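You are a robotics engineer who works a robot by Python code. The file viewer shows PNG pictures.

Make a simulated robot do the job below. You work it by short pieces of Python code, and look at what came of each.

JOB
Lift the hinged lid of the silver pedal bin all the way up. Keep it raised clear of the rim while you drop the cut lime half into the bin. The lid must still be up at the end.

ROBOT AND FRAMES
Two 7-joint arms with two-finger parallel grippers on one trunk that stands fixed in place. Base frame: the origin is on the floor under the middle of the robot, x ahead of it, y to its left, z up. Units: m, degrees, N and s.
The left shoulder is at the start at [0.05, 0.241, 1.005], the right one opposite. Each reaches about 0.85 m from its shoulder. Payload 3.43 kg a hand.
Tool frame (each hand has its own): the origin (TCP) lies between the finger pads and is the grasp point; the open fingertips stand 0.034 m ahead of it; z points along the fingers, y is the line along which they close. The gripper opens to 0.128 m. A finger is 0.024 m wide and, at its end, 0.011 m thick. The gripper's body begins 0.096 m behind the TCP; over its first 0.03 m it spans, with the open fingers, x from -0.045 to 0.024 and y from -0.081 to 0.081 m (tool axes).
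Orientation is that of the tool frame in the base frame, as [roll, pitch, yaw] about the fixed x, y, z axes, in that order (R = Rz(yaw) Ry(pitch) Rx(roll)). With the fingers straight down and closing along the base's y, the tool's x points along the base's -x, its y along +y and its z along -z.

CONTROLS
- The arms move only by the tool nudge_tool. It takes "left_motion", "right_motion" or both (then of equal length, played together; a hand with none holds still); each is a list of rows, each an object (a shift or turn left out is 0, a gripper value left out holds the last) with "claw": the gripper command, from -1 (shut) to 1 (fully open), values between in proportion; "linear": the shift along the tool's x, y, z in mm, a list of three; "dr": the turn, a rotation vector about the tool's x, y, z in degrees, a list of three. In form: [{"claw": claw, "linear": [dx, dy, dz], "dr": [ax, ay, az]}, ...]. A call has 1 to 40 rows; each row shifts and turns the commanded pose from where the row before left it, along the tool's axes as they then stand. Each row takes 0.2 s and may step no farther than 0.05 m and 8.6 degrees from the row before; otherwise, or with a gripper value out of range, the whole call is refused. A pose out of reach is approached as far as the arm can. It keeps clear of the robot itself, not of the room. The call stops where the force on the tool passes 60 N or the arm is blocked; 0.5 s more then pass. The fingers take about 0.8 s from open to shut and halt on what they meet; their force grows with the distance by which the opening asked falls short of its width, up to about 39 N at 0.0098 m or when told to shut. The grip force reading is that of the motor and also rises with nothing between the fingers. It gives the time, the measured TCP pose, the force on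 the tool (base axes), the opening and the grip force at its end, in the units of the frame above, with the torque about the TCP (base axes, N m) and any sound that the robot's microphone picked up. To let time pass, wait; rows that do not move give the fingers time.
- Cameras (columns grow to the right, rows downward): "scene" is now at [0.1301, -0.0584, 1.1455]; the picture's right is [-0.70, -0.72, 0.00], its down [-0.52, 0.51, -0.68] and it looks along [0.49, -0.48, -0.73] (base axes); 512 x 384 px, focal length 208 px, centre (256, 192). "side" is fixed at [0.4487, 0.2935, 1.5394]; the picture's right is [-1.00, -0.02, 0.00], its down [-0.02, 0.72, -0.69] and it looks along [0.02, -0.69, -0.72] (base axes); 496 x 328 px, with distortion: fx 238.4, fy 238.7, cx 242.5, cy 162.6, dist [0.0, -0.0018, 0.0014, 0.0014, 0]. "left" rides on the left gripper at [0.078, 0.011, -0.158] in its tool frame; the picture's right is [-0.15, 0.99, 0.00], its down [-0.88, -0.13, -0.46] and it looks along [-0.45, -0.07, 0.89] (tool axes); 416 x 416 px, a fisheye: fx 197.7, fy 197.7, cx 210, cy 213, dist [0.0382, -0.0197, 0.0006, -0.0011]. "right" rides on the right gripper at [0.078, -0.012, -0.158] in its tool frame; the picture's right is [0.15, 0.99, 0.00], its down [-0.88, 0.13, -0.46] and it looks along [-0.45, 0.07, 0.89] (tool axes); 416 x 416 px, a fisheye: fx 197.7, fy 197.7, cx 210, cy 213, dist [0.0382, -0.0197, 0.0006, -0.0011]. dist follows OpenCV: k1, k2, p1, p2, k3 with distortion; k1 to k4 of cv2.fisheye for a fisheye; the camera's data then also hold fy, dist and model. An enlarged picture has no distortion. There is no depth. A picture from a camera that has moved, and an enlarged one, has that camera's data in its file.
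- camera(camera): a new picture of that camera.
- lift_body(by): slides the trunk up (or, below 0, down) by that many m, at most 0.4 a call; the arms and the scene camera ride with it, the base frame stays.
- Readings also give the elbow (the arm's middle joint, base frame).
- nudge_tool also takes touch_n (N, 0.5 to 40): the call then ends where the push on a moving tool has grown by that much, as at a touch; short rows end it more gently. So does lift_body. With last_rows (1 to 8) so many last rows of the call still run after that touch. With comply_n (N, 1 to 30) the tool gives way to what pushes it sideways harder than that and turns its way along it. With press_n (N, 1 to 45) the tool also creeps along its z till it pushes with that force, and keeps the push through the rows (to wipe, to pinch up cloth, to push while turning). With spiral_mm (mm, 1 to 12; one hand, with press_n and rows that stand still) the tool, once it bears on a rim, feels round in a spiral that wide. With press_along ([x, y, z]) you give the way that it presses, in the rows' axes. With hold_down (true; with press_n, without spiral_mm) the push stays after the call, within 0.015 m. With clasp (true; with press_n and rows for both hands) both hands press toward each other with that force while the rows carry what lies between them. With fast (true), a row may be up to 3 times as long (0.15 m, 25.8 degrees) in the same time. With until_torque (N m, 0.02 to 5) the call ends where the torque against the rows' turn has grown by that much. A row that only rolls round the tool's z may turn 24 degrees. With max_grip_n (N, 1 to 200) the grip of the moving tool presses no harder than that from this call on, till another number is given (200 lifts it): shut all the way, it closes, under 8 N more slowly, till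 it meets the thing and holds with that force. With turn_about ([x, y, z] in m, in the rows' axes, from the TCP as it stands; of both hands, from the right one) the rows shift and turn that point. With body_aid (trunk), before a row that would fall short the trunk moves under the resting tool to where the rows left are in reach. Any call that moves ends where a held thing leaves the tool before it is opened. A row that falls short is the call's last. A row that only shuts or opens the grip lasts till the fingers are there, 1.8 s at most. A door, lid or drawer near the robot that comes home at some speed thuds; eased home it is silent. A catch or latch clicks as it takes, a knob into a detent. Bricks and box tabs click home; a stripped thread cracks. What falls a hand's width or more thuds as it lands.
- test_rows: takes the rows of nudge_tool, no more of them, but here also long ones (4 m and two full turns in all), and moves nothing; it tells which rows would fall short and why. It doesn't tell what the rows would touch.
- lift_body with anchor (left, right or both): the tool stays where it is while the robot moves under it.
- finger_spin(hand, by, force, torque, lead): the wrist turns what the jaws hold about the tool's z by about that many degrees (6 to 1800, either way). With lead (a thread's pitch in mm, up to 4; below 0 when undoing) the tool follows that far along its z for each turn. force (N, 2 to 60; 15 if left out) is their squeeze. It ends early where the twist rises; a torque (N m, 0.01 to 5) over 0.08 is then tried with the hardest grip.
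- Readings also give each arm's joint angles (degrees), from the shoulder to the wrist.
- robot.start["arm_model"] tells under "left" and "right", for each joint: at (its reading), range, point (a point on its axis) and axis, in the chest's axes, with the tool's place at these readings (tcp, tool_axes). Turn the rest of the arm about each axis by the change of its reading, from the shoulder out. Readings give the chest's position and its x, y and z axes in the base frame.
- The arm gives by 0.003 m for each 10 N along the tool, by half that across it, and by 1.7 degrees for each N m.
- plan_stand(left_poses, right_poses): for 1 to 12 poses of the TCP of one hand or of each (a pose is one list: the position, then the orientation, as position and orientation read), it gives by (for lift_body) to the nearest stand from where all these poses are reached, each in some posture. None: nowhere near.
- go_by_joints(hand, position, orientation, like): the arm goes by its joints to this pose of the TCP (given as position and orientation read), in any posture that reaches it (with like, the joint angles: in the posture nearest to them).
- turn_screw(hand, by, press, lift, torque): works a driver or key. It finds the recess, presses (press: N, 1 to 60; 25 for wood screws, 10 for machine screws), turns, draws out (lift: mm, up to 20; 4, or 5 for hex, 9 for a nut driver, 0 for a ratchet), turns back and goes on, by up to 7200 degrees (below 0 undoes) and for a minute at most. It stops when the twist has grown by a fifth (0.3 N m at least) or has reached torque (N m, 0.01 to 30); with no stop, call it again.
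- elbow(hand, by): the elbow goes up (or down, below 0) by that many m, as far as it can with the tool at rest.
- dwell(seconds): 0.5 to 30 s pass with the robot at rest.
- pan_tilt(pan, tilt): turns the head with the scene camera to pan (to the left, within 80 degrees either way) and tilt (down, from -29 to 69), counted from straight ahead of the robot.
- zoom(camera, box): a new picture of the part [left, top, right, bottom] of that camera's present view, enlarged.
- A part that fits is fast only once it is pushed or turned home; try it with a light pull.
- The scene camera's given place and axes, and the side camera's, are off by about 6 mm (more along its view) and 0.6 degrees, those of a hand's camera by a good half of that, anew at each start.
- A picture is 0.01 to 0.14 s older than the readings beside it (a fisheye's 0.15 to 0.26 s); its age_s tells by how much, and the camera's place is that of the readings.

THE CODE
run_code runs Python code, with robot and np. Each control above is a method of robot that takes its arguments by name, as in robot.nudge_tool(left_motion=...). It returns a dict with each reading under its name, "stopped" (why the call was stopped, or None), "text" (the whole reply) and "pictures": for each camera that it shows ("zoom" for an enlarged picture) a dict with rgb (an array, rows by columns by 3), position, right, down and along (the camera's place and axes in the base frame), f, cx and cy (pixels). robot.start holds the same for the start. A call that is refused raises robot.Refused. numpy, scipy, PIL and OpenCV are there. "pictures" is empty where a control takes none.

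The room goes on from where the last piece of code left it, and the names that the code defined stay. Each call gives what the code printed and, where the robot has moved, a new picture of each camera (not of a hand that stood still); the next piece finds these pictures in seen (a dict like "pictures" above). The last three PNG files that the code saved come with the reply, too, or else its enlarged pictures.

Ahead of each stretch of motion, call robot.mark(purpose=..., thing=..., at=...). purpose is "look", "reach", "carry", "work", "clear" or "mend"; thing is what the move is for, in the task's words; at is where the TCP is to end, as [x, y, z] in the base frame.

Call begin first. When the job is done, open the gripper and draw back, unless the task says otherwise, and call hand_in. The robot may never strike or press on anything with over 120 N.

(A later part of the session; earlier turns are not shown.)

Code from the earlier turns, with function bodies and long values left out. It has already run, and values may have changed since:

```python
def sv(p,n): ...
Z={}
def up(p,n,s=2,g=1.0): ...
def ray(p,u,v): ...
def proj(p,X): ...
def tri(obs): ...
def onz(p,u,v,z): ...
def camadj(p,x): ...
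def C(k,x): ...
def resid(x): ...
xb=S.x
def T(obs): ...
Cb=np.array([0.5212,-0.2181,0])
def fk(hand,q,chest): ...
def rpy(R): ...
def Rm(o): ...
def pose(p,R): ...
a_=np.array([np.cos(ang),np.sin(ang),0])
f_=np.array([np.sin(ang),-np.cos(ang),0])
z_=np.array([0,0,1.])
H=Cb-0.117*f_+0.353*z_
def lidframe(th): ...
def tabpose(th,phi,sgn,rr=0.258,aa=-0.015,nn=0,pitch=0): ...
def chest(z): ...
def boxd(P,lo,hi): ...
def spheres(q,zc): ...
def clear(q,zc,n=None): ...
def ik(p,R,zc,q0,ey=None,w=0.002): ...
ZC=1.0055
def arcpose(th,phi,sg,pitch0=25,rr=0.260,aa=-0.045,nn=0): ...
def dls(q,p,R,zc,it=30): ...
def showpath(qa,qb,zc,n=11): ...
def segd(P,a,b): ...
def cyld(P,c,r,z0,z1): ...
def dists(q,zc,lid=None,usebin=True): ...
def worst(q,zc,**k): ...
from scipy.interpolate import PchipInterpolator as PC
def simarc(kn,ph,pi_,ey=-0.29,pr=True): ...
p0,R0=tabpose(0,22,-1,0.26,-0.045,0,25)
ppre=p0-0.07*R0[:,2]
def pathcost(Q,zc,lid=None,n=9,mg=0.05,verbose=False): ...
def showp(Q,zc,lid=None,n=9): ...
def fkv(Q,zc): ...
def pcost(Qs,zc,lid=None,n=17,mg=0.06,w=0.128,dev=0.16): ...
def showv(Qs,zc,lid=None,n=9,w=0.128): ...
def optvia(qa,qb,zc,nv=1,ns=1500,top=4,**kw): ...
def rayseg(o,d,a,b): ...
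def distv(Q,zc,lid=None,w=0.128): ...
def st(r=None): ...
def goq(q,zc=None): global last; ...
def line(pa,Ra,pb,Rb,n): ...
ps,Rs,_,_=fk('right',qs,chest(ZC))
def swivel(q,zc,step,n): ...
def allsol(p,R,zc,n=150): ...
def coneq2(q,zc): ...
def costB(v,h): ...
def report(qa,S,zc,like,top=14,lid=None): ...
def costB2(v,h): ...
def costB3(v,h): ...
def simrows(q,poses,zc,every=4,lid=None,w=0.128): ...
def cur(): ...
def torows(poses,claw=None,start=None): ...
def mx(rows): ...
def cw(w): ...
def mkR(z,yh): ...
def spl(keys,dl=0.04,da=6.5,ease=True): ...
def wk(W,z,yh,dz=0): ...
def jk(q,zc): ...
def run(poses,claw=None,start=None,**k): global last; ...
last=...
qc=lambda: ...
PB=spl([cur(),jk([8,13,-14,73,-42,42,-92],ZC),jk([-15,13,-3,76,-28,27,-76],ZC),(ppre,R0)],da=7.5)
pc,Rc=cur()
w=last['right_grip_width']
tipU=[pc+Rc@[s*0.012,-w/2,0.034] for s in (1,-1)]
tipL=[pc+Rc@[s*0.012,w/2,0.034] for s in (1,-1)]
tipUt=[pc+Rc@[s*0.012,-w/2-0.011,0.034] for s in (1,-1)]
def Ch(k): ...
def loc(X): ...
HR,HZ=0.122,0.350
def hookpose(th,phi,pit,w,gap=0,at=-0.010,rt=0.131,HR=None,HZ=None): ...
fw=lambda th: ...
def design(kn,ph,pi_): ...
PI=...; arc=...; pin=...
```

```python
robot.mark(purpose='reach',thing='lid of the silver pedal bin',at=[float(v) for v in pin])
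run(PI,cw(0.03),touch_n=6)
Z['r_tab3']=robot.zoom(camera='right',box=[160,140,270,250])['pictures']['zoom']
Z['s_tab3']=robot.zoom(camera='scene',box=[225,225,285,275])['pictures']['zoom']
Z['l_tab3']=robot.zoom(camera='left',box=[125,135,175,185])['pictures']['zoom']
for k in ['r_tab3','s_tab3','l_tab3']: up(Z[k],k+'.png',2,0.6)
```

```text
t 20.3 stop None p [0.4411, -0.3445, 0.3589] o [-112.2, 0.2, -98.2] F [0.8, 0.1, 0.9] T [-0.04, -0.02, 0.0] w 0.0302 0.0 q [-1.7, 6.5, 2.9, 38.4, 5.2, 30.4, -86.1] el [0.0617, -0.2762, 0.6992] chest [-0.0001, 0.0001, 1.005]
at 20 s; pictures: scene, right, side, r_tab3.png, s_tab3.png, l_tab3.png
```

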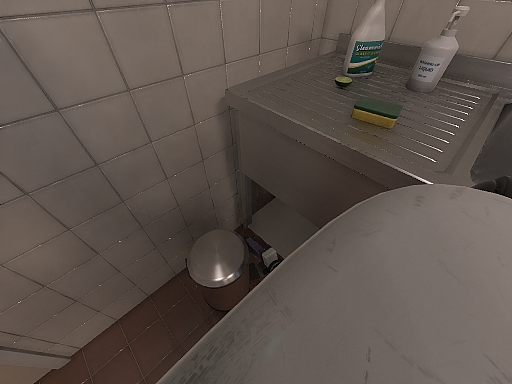

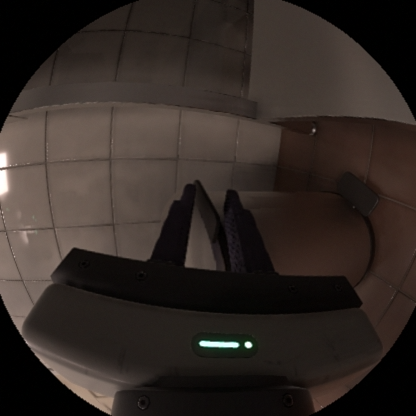

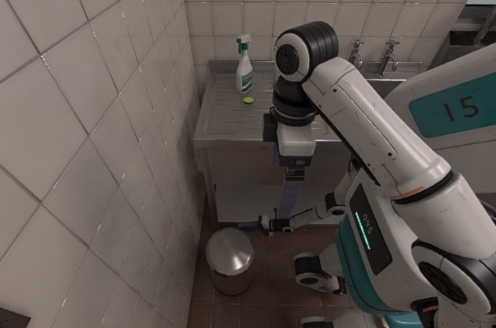

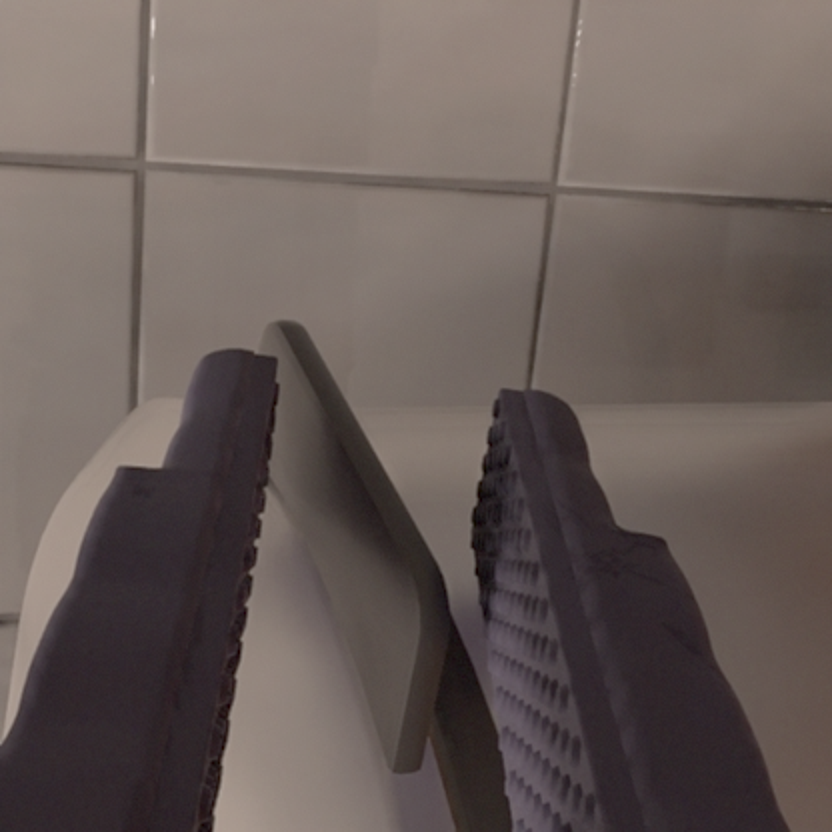

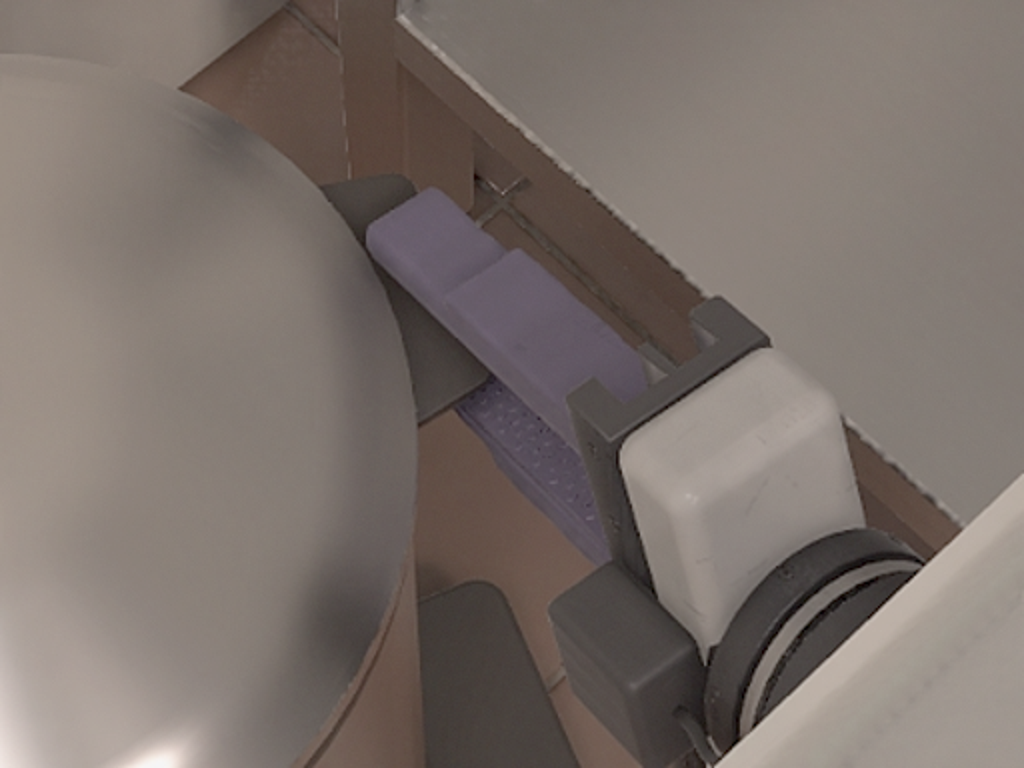

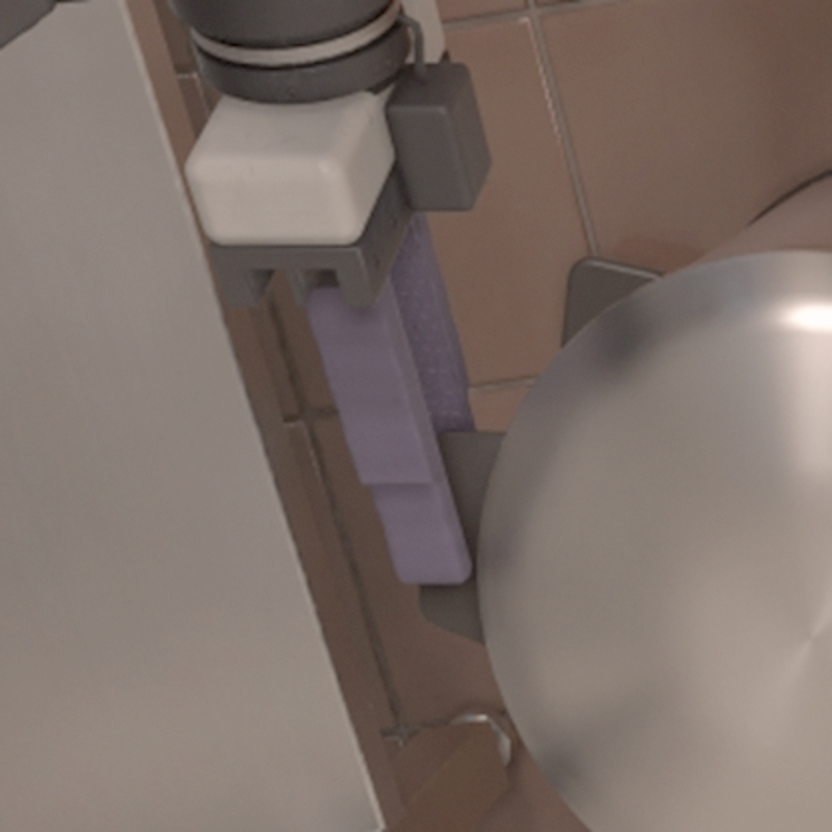

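```python
robot.mark(purpose='work',thing='lid of the silver pedal bin',at=[float(v) for v in arc(95)[0]])
ths=[0.5,2,4]+list(np.arange(6.5,52,2.5))+[53,54]
AR=[arc(t) for t in ths];print(mx(torows(AR)))
cl=[cw(0.03) if t<8 else cw(0.025) if t<13 else cw(0.019) if t<18 else cw(0.014) for t in ths]
run(AR,cl);print(AR[-1][0])
def lidpics(tag,sb=(150,190,290,320),db=(180,185,300,300)):
    Z['r_'+tag]=robot.zoom(camera='right',box=[160,150,260,250])['pictures']['zoom']
    Z['s_'+tag]=robot.zoom(camera='scene',box=list(sb))['pictures']['zoom']
    Z['d_'+tag]=robot.zoom(camera='side',box=list(db))['pictures']['zoom']
    for k in 'rsd': up(Z[k+'_'+tag],k+'_'+tag+'.png',2,0.6)
lidpics('a54')
```

```text
(np.float64(12.2), np.float64(3.8))
t 25.5 stop None p [0.4762, -0.2458, 0.5803] o [-126.6, -42.9, -62.8] F [-1.0, -1.0, -0.8] T [-0.01, 0.01, -0.05] w 0.0139 0.3 q [-19.0, 12.9, -8.7, 109.1, -15.0, -26.6, -112.1] el [-0.0292, -0.3071, 0.7142] chest [-0.0001, 0.0001, 1.0049]
[ 0.478 -0.243  0.581]
at 26 s; pictures: scene, right, side, r_a54.png, s_a54.png, d_a54.png
```

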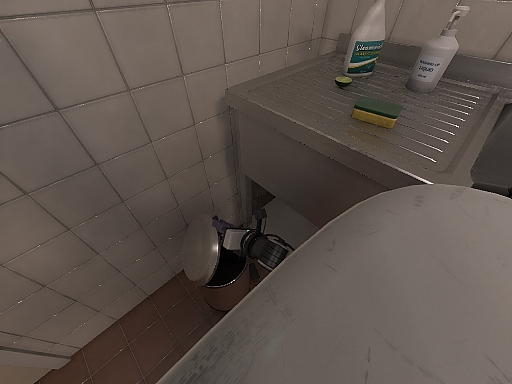

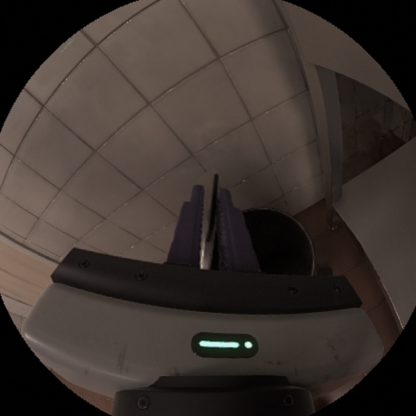

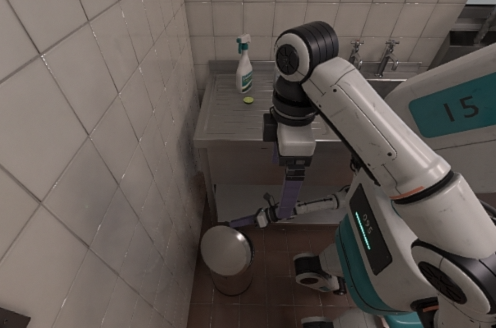

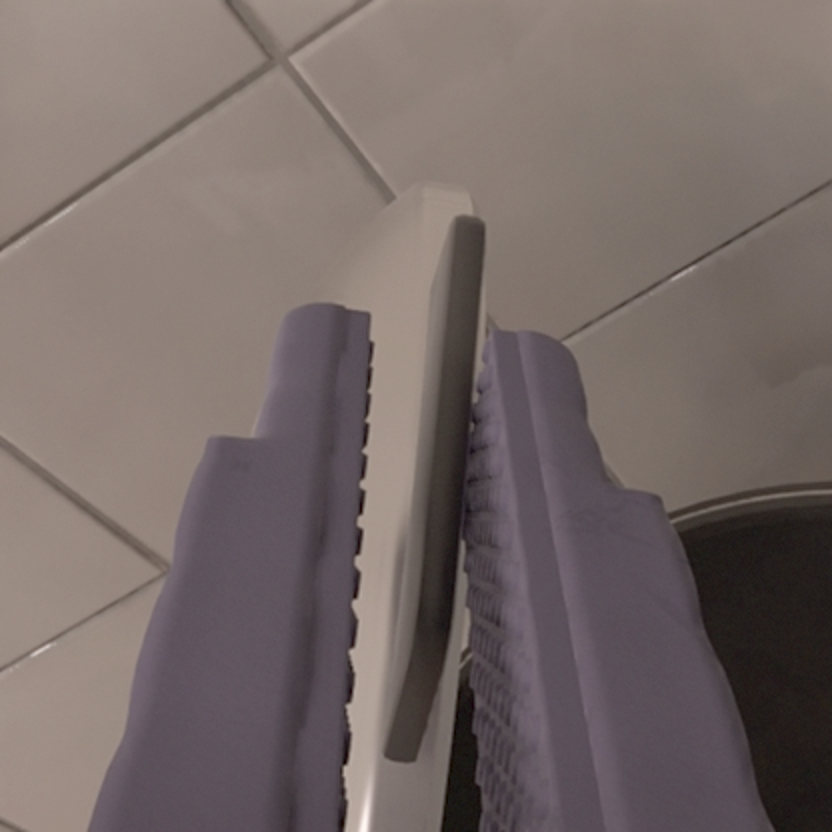

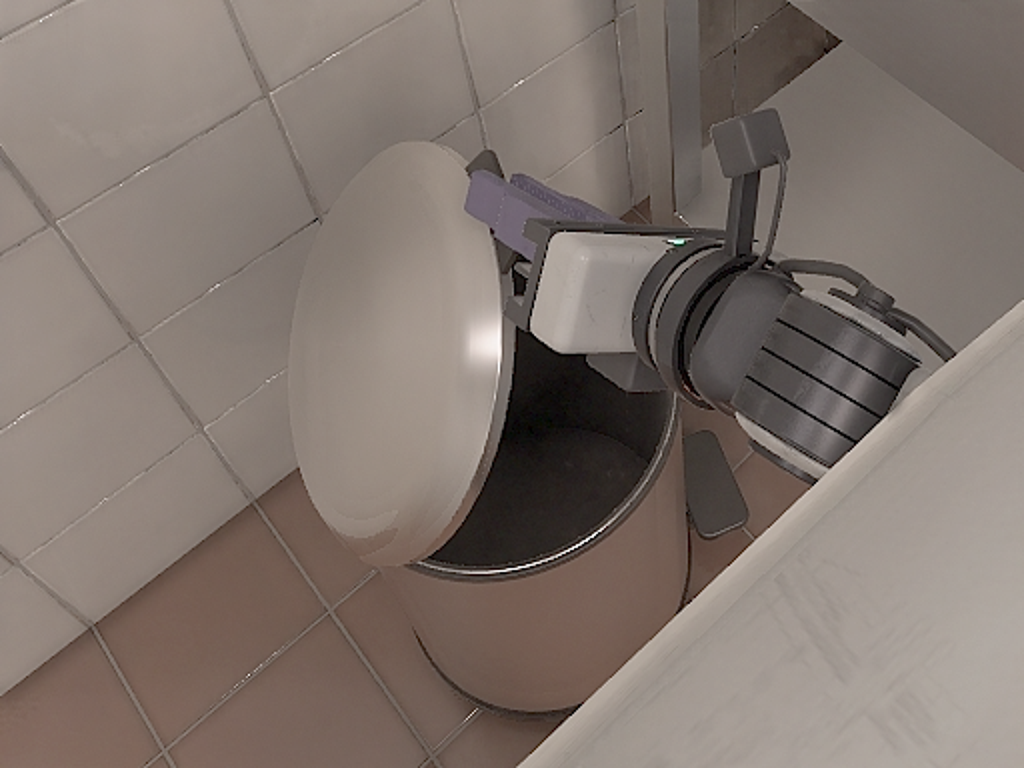

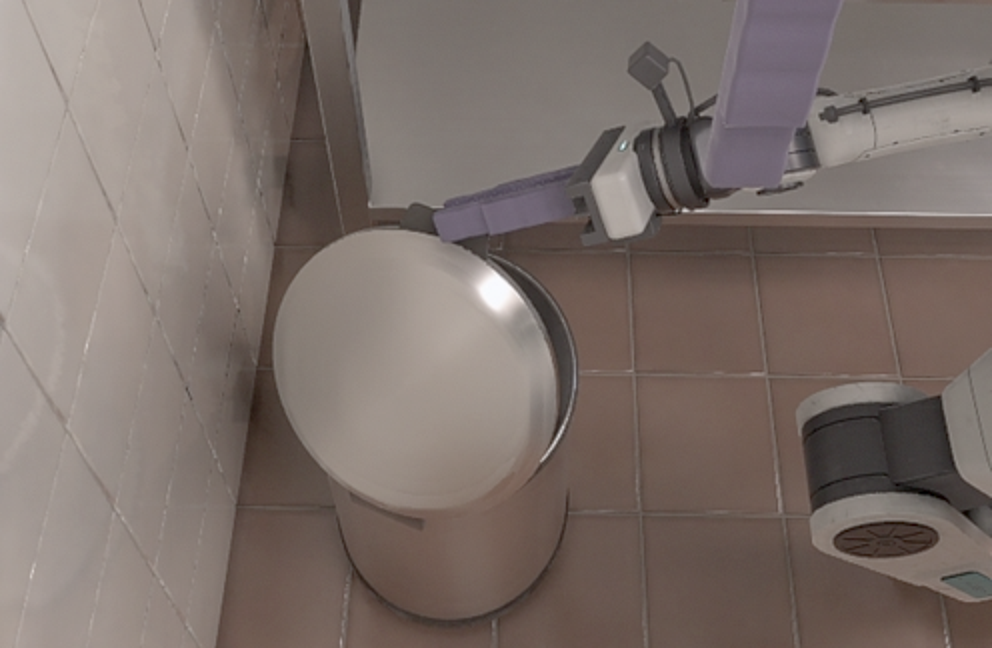

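```python
np.set_printoptions(precision=4)
Hh=Cb-HR*f_+HZ*z_
def pol(X):
    d=X-Hh;return np.array([d@a_,np.hypot(d@f_,d[2]),np.degrees(np.arctan2(d[2],d@f_))])
print('closed',pol(np.array([0.4995,-0.3641,0.3532])),pol(np.array([0.4408,-0.3155,0.3527])))
for n,o in {'tab+':((455,216),(489,149),(412,205)),'root-':((385,760),(501,275),(487,257))}.items():
    X,r=tri([(c,u[0]/2,u[1]/2) for c,u in zip((Ch('r_a54'),C('s_a54',xb),C('d_a54',xb)),o)]);print(n,X,r,pol(X))
pc,Rc=cur();print('lower tip corner',pol(pc+Rc@[-0.012,0.007,0.034]))
print([(2*proj(C(k,xb),pc+Rc@[s*0.012,-0.018,0.034])).round() for k in ('s_a54','d_a54') for s in (1,-1)])
```

```text
closed [0.0303 0.2665 0.688 ] [-0.0416  0.2413  0.6412]
tab+ [ 0.5406 -0.2608  0.5625] [0.0007 0.0012 0.0007] [ 0.033   0.2632 53.8344]
root- [ 0.4773 -0.2217  0.5453] [0.003  0.0031 0.0028] [-0.0399  0.2407 54.2417]
lower tip corner [-0.0105  0.254  53.105 ]
[array([481., 174.]), array([471., 216.]), array([439., 215.]), array([449., 243.])]
at 26 s; pictures: none, as the robot has not moved
```

```python
np.set_printoptions(precision=3)
arc2=lambda t:arc(t,rt=0.1297)
robot.mark(purpose='work',thing='lid of the silver pedal bin',at=[float(v) for v in arc2(95)[0]])
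run([arc2(t) for t in (55.5,58,60.5,63,65.5,68,70.5,72)])
run([arc2(t) for t in np.arange(74,95,2)],touch_n=2.0)
pc,Rc=cur();print('lower tip corner',pol(pc+Rc@[-0.012,0.007,0.034]));print(last['text'])
lidpics('a94',(140,190,280,320),(170,195,290,310))
```

```text
t 27.5 stop None p [0.5044, -0.1696, 0.6208] o [-148.1, -48.6, -42.0] F [0.8, 0.0, -0.3] T [-0.01, 0.01, 0.0] w 0.0139 0.3 q [-5.7, 8.1, -21.2, 112.8, -20.6, -54.3, -124.0] el [0.0377, -0.2779, 0.6999] chest [-0.0001, 0.0001, 1.0048]
t 32.3 stop None p [0.5486, -0.074, 0.6339] o [-178.3, -44.7, -16.0] F [-0.6, 0.6, -0.1] T [0.03, 0.02, 0.0] w 0.0139 0.1 q [16.5, -5.0, -34.0, 94.3, -27.5, -79.9, -132.0] el [0.1538, -0.2038, 0.7132] chest [0.0005, 0.0003, 1.005]
lower tip corner [-0.008  0.252 94.065]
time: 32.3
left_position: [0.3728, -0.0088, 1.1836]
left_orientation: [-179.9, 0.1, -179.9]
left_contact_force: [-0.2, -0.1, -0.1]
left_ft_torque: [0.0, 0.04, -0.01]
left_grip_width: 0.1277
left_grasp_force: 0.1
left_joint angles: [153.3, -7.3, -119.2, 43.1, -21.8, 115.4, -130.6]
left_elbow: [0.1966, 0.1849, 1.2738]
right_position: [0.5486, -0.074, 0.6339]
right_orientation: [-178.3, -44.7, -16.0]
right_contact_force: [-0.6, 0.6, -0.1]
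right_ft_torque: [0.03, 0.02, 0.0]
right_grip_width: 0.0139
right_grasp_force: 0.1
right_joint angles: [16.5, -5.0, -34.0, 94.3, -27.5, -79.9, -132.0]
right_elbow: [0.1538, -0.2038, 0.7132]
right joints allow a turn about the tool's z of: [0.0, -130.0]
trunk travel left (down, up): [-0.177, 0.224]
chest position: [0.0005, 0.0003, 1.005]
chest axes: [[1.0, 0.0, 0.0], [0.0, 1.0, 0.0], [0.0, 0.0, 1.0]]
head pan, tilt: [-44.2, 46.8]
at 32 s; pictures: scene, right, side, r_a94.png, s_a94.png, d_a94.png
```

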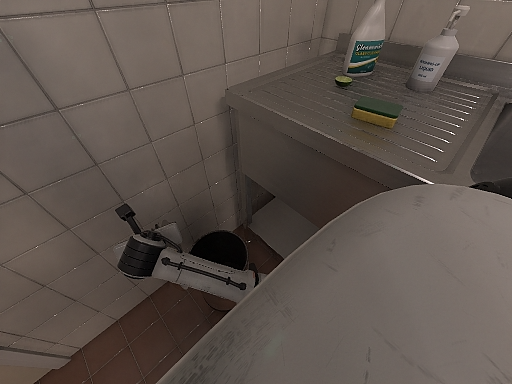

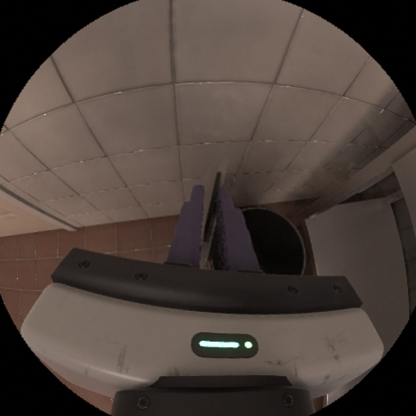

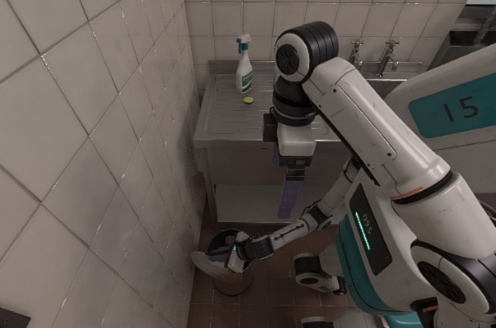

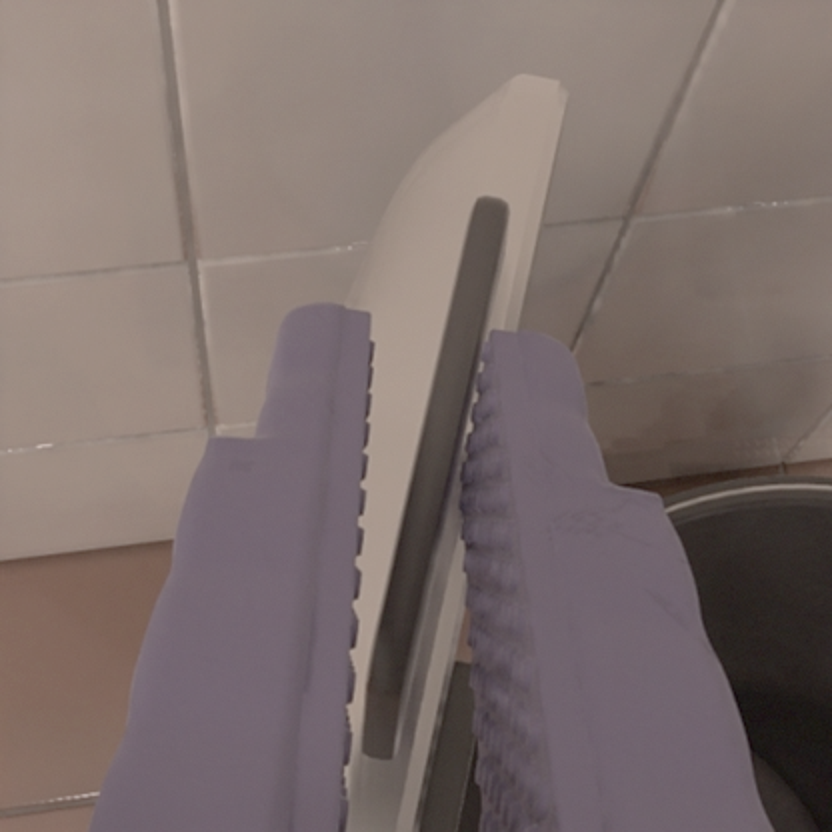

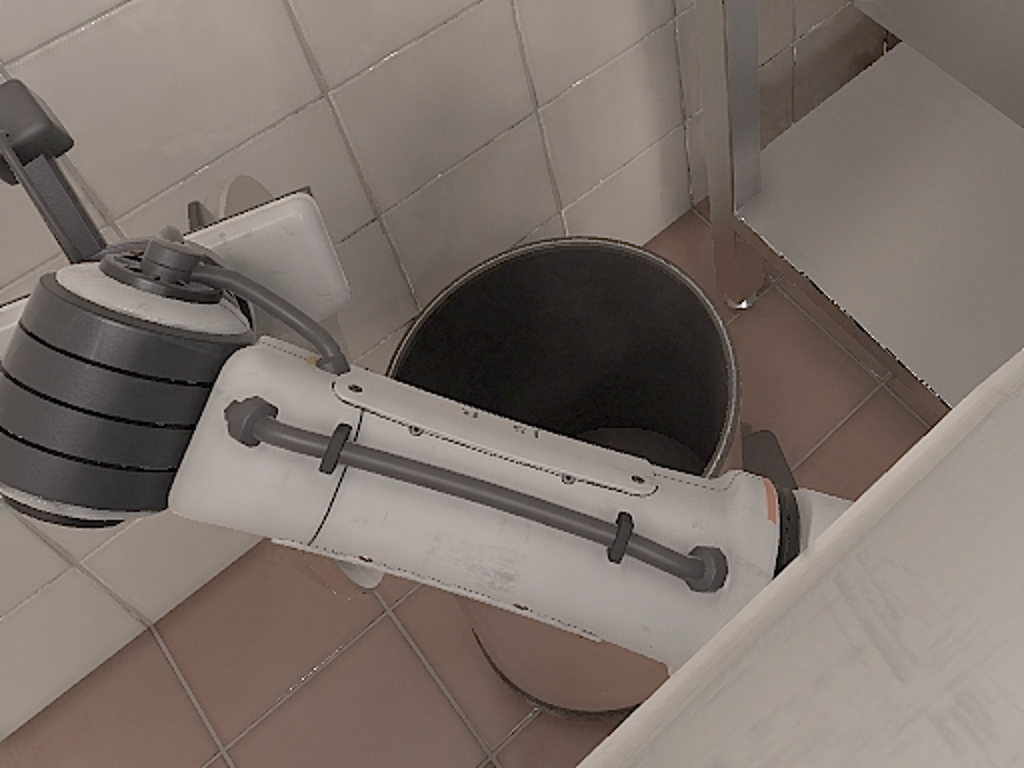

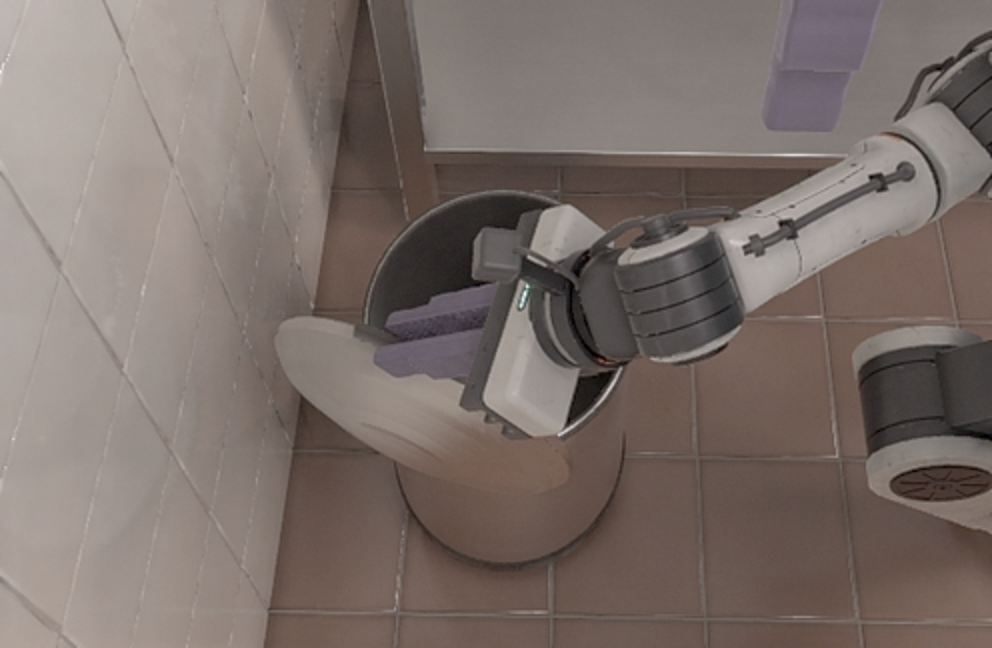

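```python
fph0=PC([0,22,50,85,115],[12,25,32,42,55]);fpi0=PC([0,22,50,85,115],[22,2,0,-6,-12])
for ph,pi_ in ((56,-14),(62,-17),(58,-20)):
    arc3=lambda t,ph=ph,pi_=pi_:hookpose(t,np.interp(t,[94,118],[fph0(94),ph]),np.interp(t,[94,118],[fpi0(94),pi_]),0.014,rt=0.130,at=-0.008)
    AR=[arc3(t) for t in np.arange(96,123,2)];print(ph,pi_);simrows(qc(),AR,ZC,3,w=0.014)
    print(robot.test_rows(right_motion=torows(AR))['text'])
```

```text
56 -14
   2 [  22.  -10.  -35.   85.  -28.  -83. -133.] 0.0 [ 0.56  -0.049  0.631] [ 0.63 -0.2  -0.75] el [ 0.18  -0.177  0.731] [(0.017, 'torso'), (0.099, 'thigh')]
   5 [  28.  -15.  -35.   73.  -28.  -85. -133.] 0.0 [ 0.571 -0.023  0.626] [ 0.57 -0.24 -0.78] el [ 0.205 -0.15   0.753] [(0.008, 'torso'), (0.127, 'thigh')]
   8 [  36.  -21.  -34.   58.  -28.  -85. -132.] 0.0 [0.582 0.002 0.617] [ 0.51 -0.29 -0.81] el [ 0.231 -0.121  0.784] [(0.001, 'torso'), (0.142, 'wall')]
   11 [  51.  -23.  -45.   34.  -13.  -82. -123.] 0.026 [0.593 0.027 0.605] [ 0.45 -0.34 -0.82] el [ 0.275 -0.107  0.838] [(0.014, 'torso'), (0.126, 'wall')]
   13 [  66.  -23.  -56.    2.    2.  -67. -119.] 0.18 [0.599 0.043 0.595] [ 0.43 -0.4  -0.81] el [ 0.309 -0.105  0.901] [(0.03, 'torso'), (0.068, 'wall')]
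right hand would fall short: row 12, 13, 14 (row 12: the arm would meet the robot's body; short by 0.009 m and 2.0 degrees; no clear posture reaches the last pose from here; it does with the tool turned by [26.0, 0.0, 14.0] degrees about the base axes; with body_aid the robot looks for a place from which the rows are in reach)
62 -17
   2 [  23.  -10.  -34.   85.  -26.  -84. -134.] 0.0 [ 0.561 -0.05   0.632] [ 0.61 -0.18 -0.77] el [ 0.182 -0.177  0.732] [(0.018, 'torso'), (0.101, 'thigh')]
   5 [  29.  -15.  -33.   74.  -25.  -86. -135.] 0.0 [ 0.573 -0.024  0.626] [ 0.54 -0.21 -0.82] el [ 0.21  -0.15   0.756] [(0.009, 'torso'), (0.133, 'thigh')]
   8 [  38.  -21.  -31.   58.  -24.  -86. -134.] 0.0 [0.585 0.001 0.618] [ 0.46 -0.25 -0.85] el [ 0.238 -0.122  0.789] [(0.005, 'torso'), (0.141, 'wall')]
   11 [  53.  -23.  -40.   32.   -9.  -82. -126.] 0.023 [0.596 0.024 0.606] [ 0.37 -0.29 -0.88] el [ 0.283 -0.109  0.849] [(0.019, 'torso'), (0.118, 'wall')]
   13 [  62.  -23.  -54.   13.    6.  -76. -122.] 0.141 [0.602 0.041 0.597] [ 0.35 -0.34 -0.87] el [ 0.302 -0.106  0.886] [(0.027, 'torso'), (0.094, 'wall')]
right hand would fall short: row 12, 13, 14 (row 12: the arm would meet the robot's body; short by 0.009 m and 2.0 degrees; no clear posture reaches the last pose from here; it does with the tool turned by [27.0, -2.0, 12.0] degrees about the base axes; with body_aid the robot looks for a place from which the rows are in reach)
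58 -20
   2 [  22.   -9.  -34.   86.  -26.  -83. -134.] 0.0 [ 0.56  -0.05   0.632] [ 0.63 -0.17 -0.76] el [ 0.178 -0.181  0.729] [(0.019, 'torso'), (0.098, 'thigh')]
   5 [  28.  -14.  -34.   76.  -25.  -84. -135.] 0.0 [ 0.571 -0.025  0.626] [ 0.57 -0.19 -0.8 ] el [ 0.203 -0.157  0.749] [(0.011, 'torso'), (0.124, 'thigh')]
   8 [  34.  -19.  -33.   63.  -24.  -84. -135.] 0.0 [ 0.583 -0.     0.618] [ 0.51 -0.21 -0.83] el [ 0.227 -0.132  0.775] [(0.005, 'torso'), (0.142, 'wall')]
   11 [  44.  -23.  -33.   45.  -20.  -82. -132.] 0.003 [0.593 0.023 0.607] [ 0.44 -0.24 -0.86] el [ 0.256 -0.11   0.814] [(0.007, 'torso'), (0.132, 'wall')]
   13 [  56.  -23.  -49.   23.   -3.  -76. -124.] 0.057 [0.6   0.04  0.597] [ 0.42 -0.3  -0.86] el [ 0.29  -0.107  0.861] [(0.021, 'torso'), (0.113, 'wall')]
right hand would fall short: row 13, 14 (row 13: the arm would meet the robot's body; short by 0.008 m and 2.0 degrees; the last pose is in reach with the trunk moved by -0.1 m; with body_aid the robot looks for a place from which the rows are in reach)
at 32 s; pictures: scene, side
```

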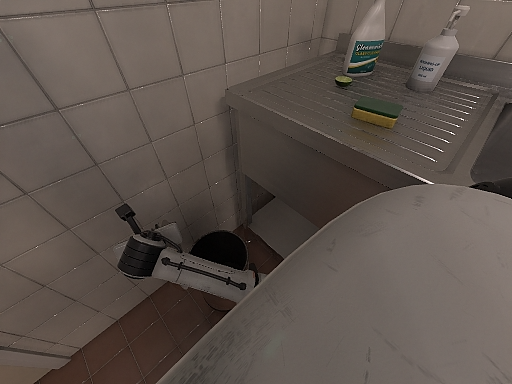

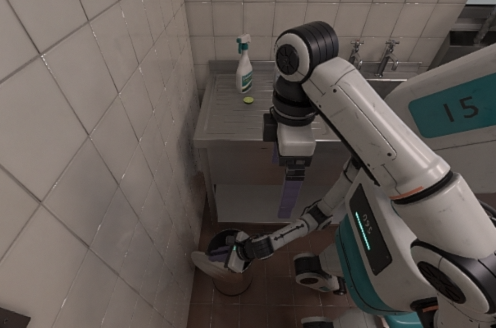

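```python
arc3=lambda t:hookpose(t,np.interp(t,[94,118],[fph0(94),57]),np.interp(t,[94,118],[fpi0(94),-17]),0.014,rt=0.130,at=-0.008)
robot.mark(purpose='work',thing='lid of the silver pedal bin',at=[float(v) for v in arc3(106)[0]])
run([arc3(t) for t in np.arange(95,106.5,1)],touch_n=1.7)
pc,Rc=cur();print('lower tip corner',pol(pc+Rc@[-0.012,0.007,0.034]));print(last['text'][:200])
lidpics('a106',(140,190,280,320),(170,195,290,310))
```

```text
t 33.3 stop stopped in row 3 (right hand): the force on the tool changed by as much as was asked; the commanded pose now lies on the row's line, as far along as the tool got p [0.5505, -0.0727, 0.6335] o [-179.6, -43.5, -15.1] F [-0.7, -1.3, 0.3] T [-0.02, 0.0, -0.04] w 0.0141 0.9 q [17.6, -5.6, -33.9, 93.2, -26.8, -81.2, -132.8] el [0.1564, -0.199, 0.7181] chest [0.0005, 0.0003, 1.005]
lower tip corner [-0.008  0.251 94.367]
time: 33.3
left_position: [0.3728, -0.0088, 1.1836]
left_orientation: [-179.9, 0.1, -179.9]
left_contact_force: [-0.6, -0.3, 0.5]
left_ft_torque: [-0.02, -0.02, -0.02]
left_grip_width: 0.1277
left_gra
at 33 s; pictures: scene, side, r_a106.png, s_a106.png, d_a106.png
```

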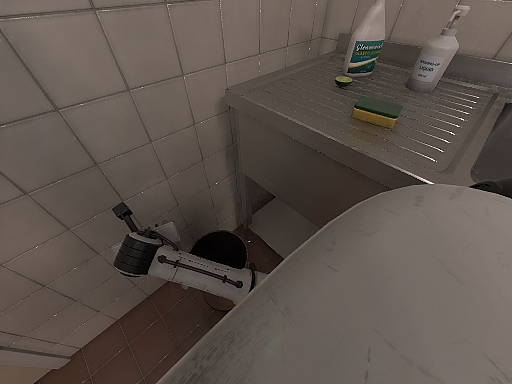

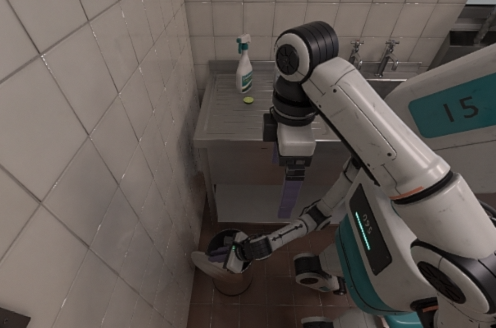

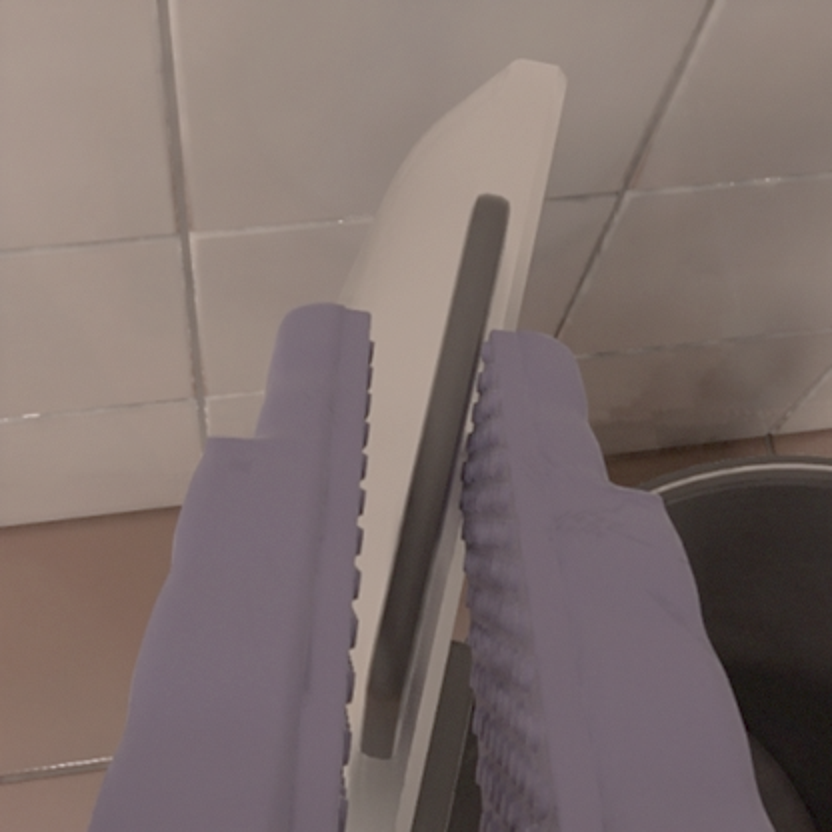

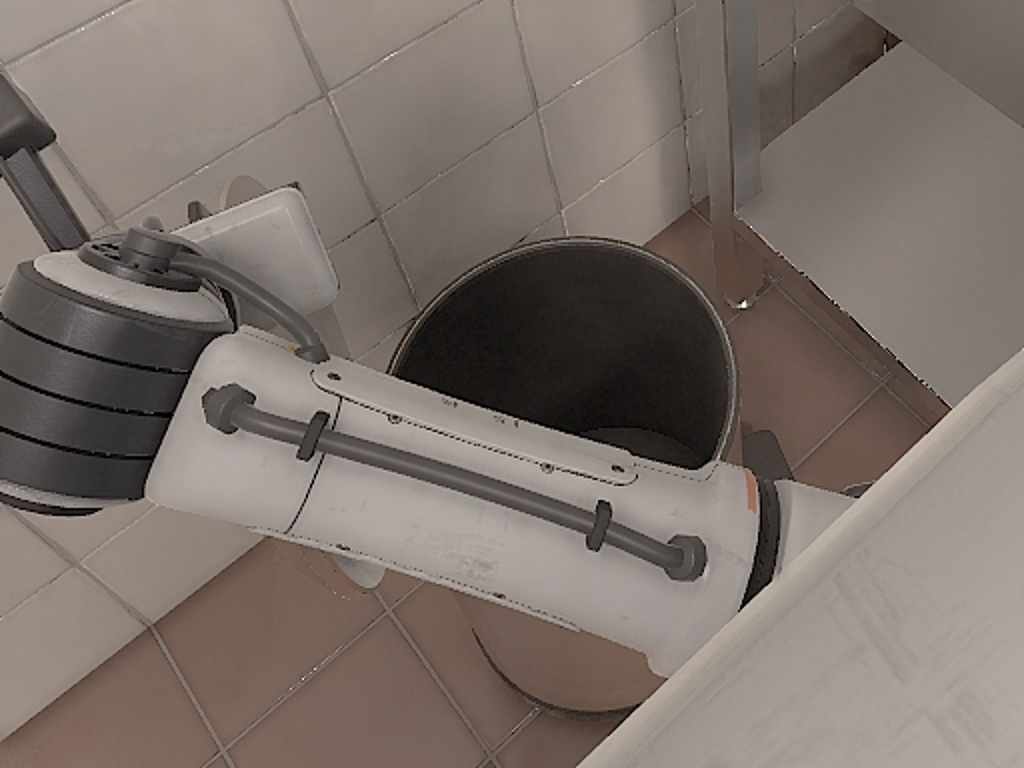

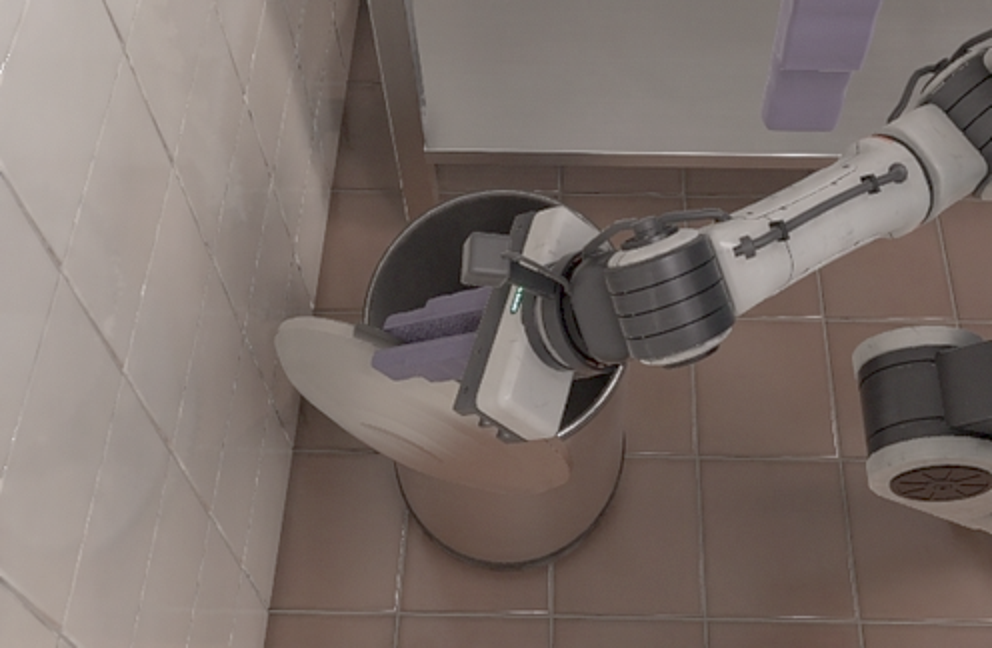

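```python
last=robot.dwell(seconds=1.0);st()
for tag,o in (('a94',((478,197),(188,204),(355,335))),('a106',((479,195),(188,204),(355,335)))):
    X,r=tri([(c,u[0]/2,u[1]/2) for c,u in zip((Ch('r_'+tag),C('s_'+tag,xb),C('d_'+tag,xb)),o)]);print(tag,X,r,pol(X))
Z['l_95']=robot.zoom(camera='left',box=[150,130,250,230])['pictures']['zoom']
Z['d_95']=robot.zoom(camera='side',box=[185,230,250,285])['pictures']['zoom']
for k in ['l_95','d_95']: up(Z[k],k+'.png',2,0.6)
```

```text
t 34.3 stop None p [0.5505, -0.0727, 0.6335] o [-179.6, -43.5, -15.0] F [-1.9, -1.5, -0.4] T [-0.04, 0.0, -0.05] w 0.0141 0.2 q [17.6, -5.6, -33.9, 93.2, -26.8, -81.2, -132.8] el [0.1564, -0.199, 0.7181] chest [0.0005, 0.0003, 1.005]
a94 [ 0.604 -0.091  0.611] [0.007 0.004 0.005] [ 0.034  0.263 95.715]
a106 [ 0.605 -0.09   0.612] [0.006 0.002 0.004] [ 0.034  0.264 95.885]
at 34 s; pictures: scene, side, l_95.png, d_95.png
```

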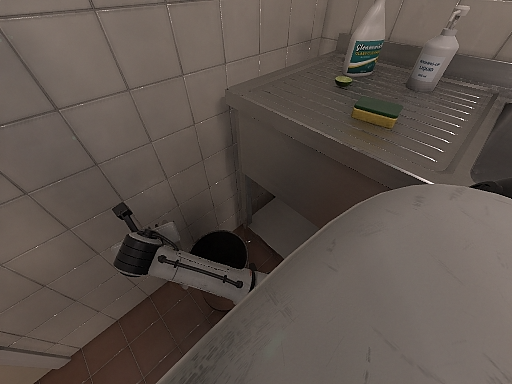

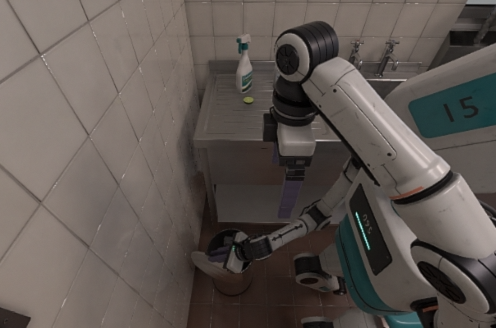

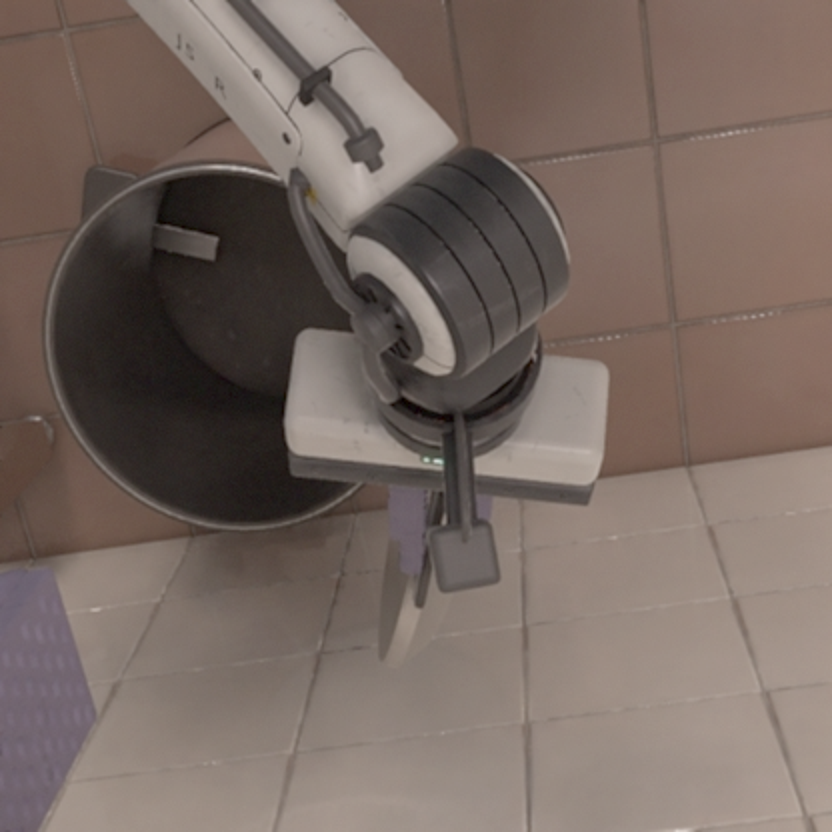

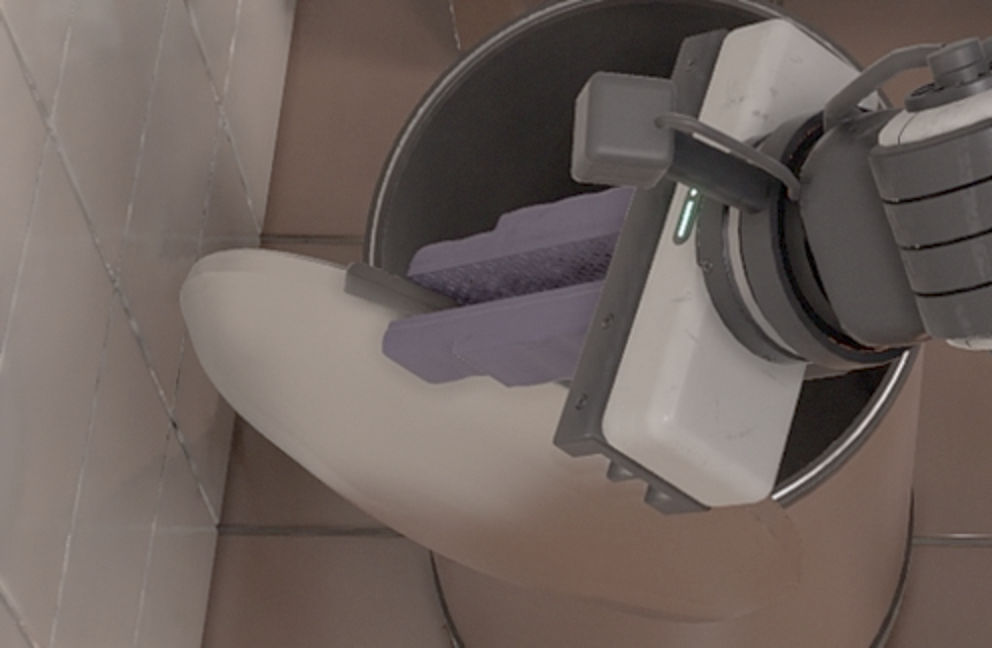

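```python
robot.mark(purpose='clear',thing='lid of the silver pedal bin',at=[float(v) for v in cur()[0]-0.06*cur()[1][:,2]])
last=robot.nudge_tool(right_motion=[{'claw':cw(0.045)},{},{},{}]);st()
lidpics('rel',(140,190,280,320),(185,230,250,285))
```

```text
t 35.9 stop None p [0.5506, -0.0726, 0.6336] o [179.8, -43.2, -14.6] F [-0.4, 0.3, 0.3] T [-0.01, 0.0, 0.02] w 0.0447 0.1 q [17.9, -5.8, -33.9, 92.9, -26.8, -81.6, -133.1] el [0.1614, -0.2006, 0.7191] chest [0.0005, 0.0003, 1.005]
at 36 s; pictures: scene, right, side, r_rel.png, s_rel.png, d_rel.png
```

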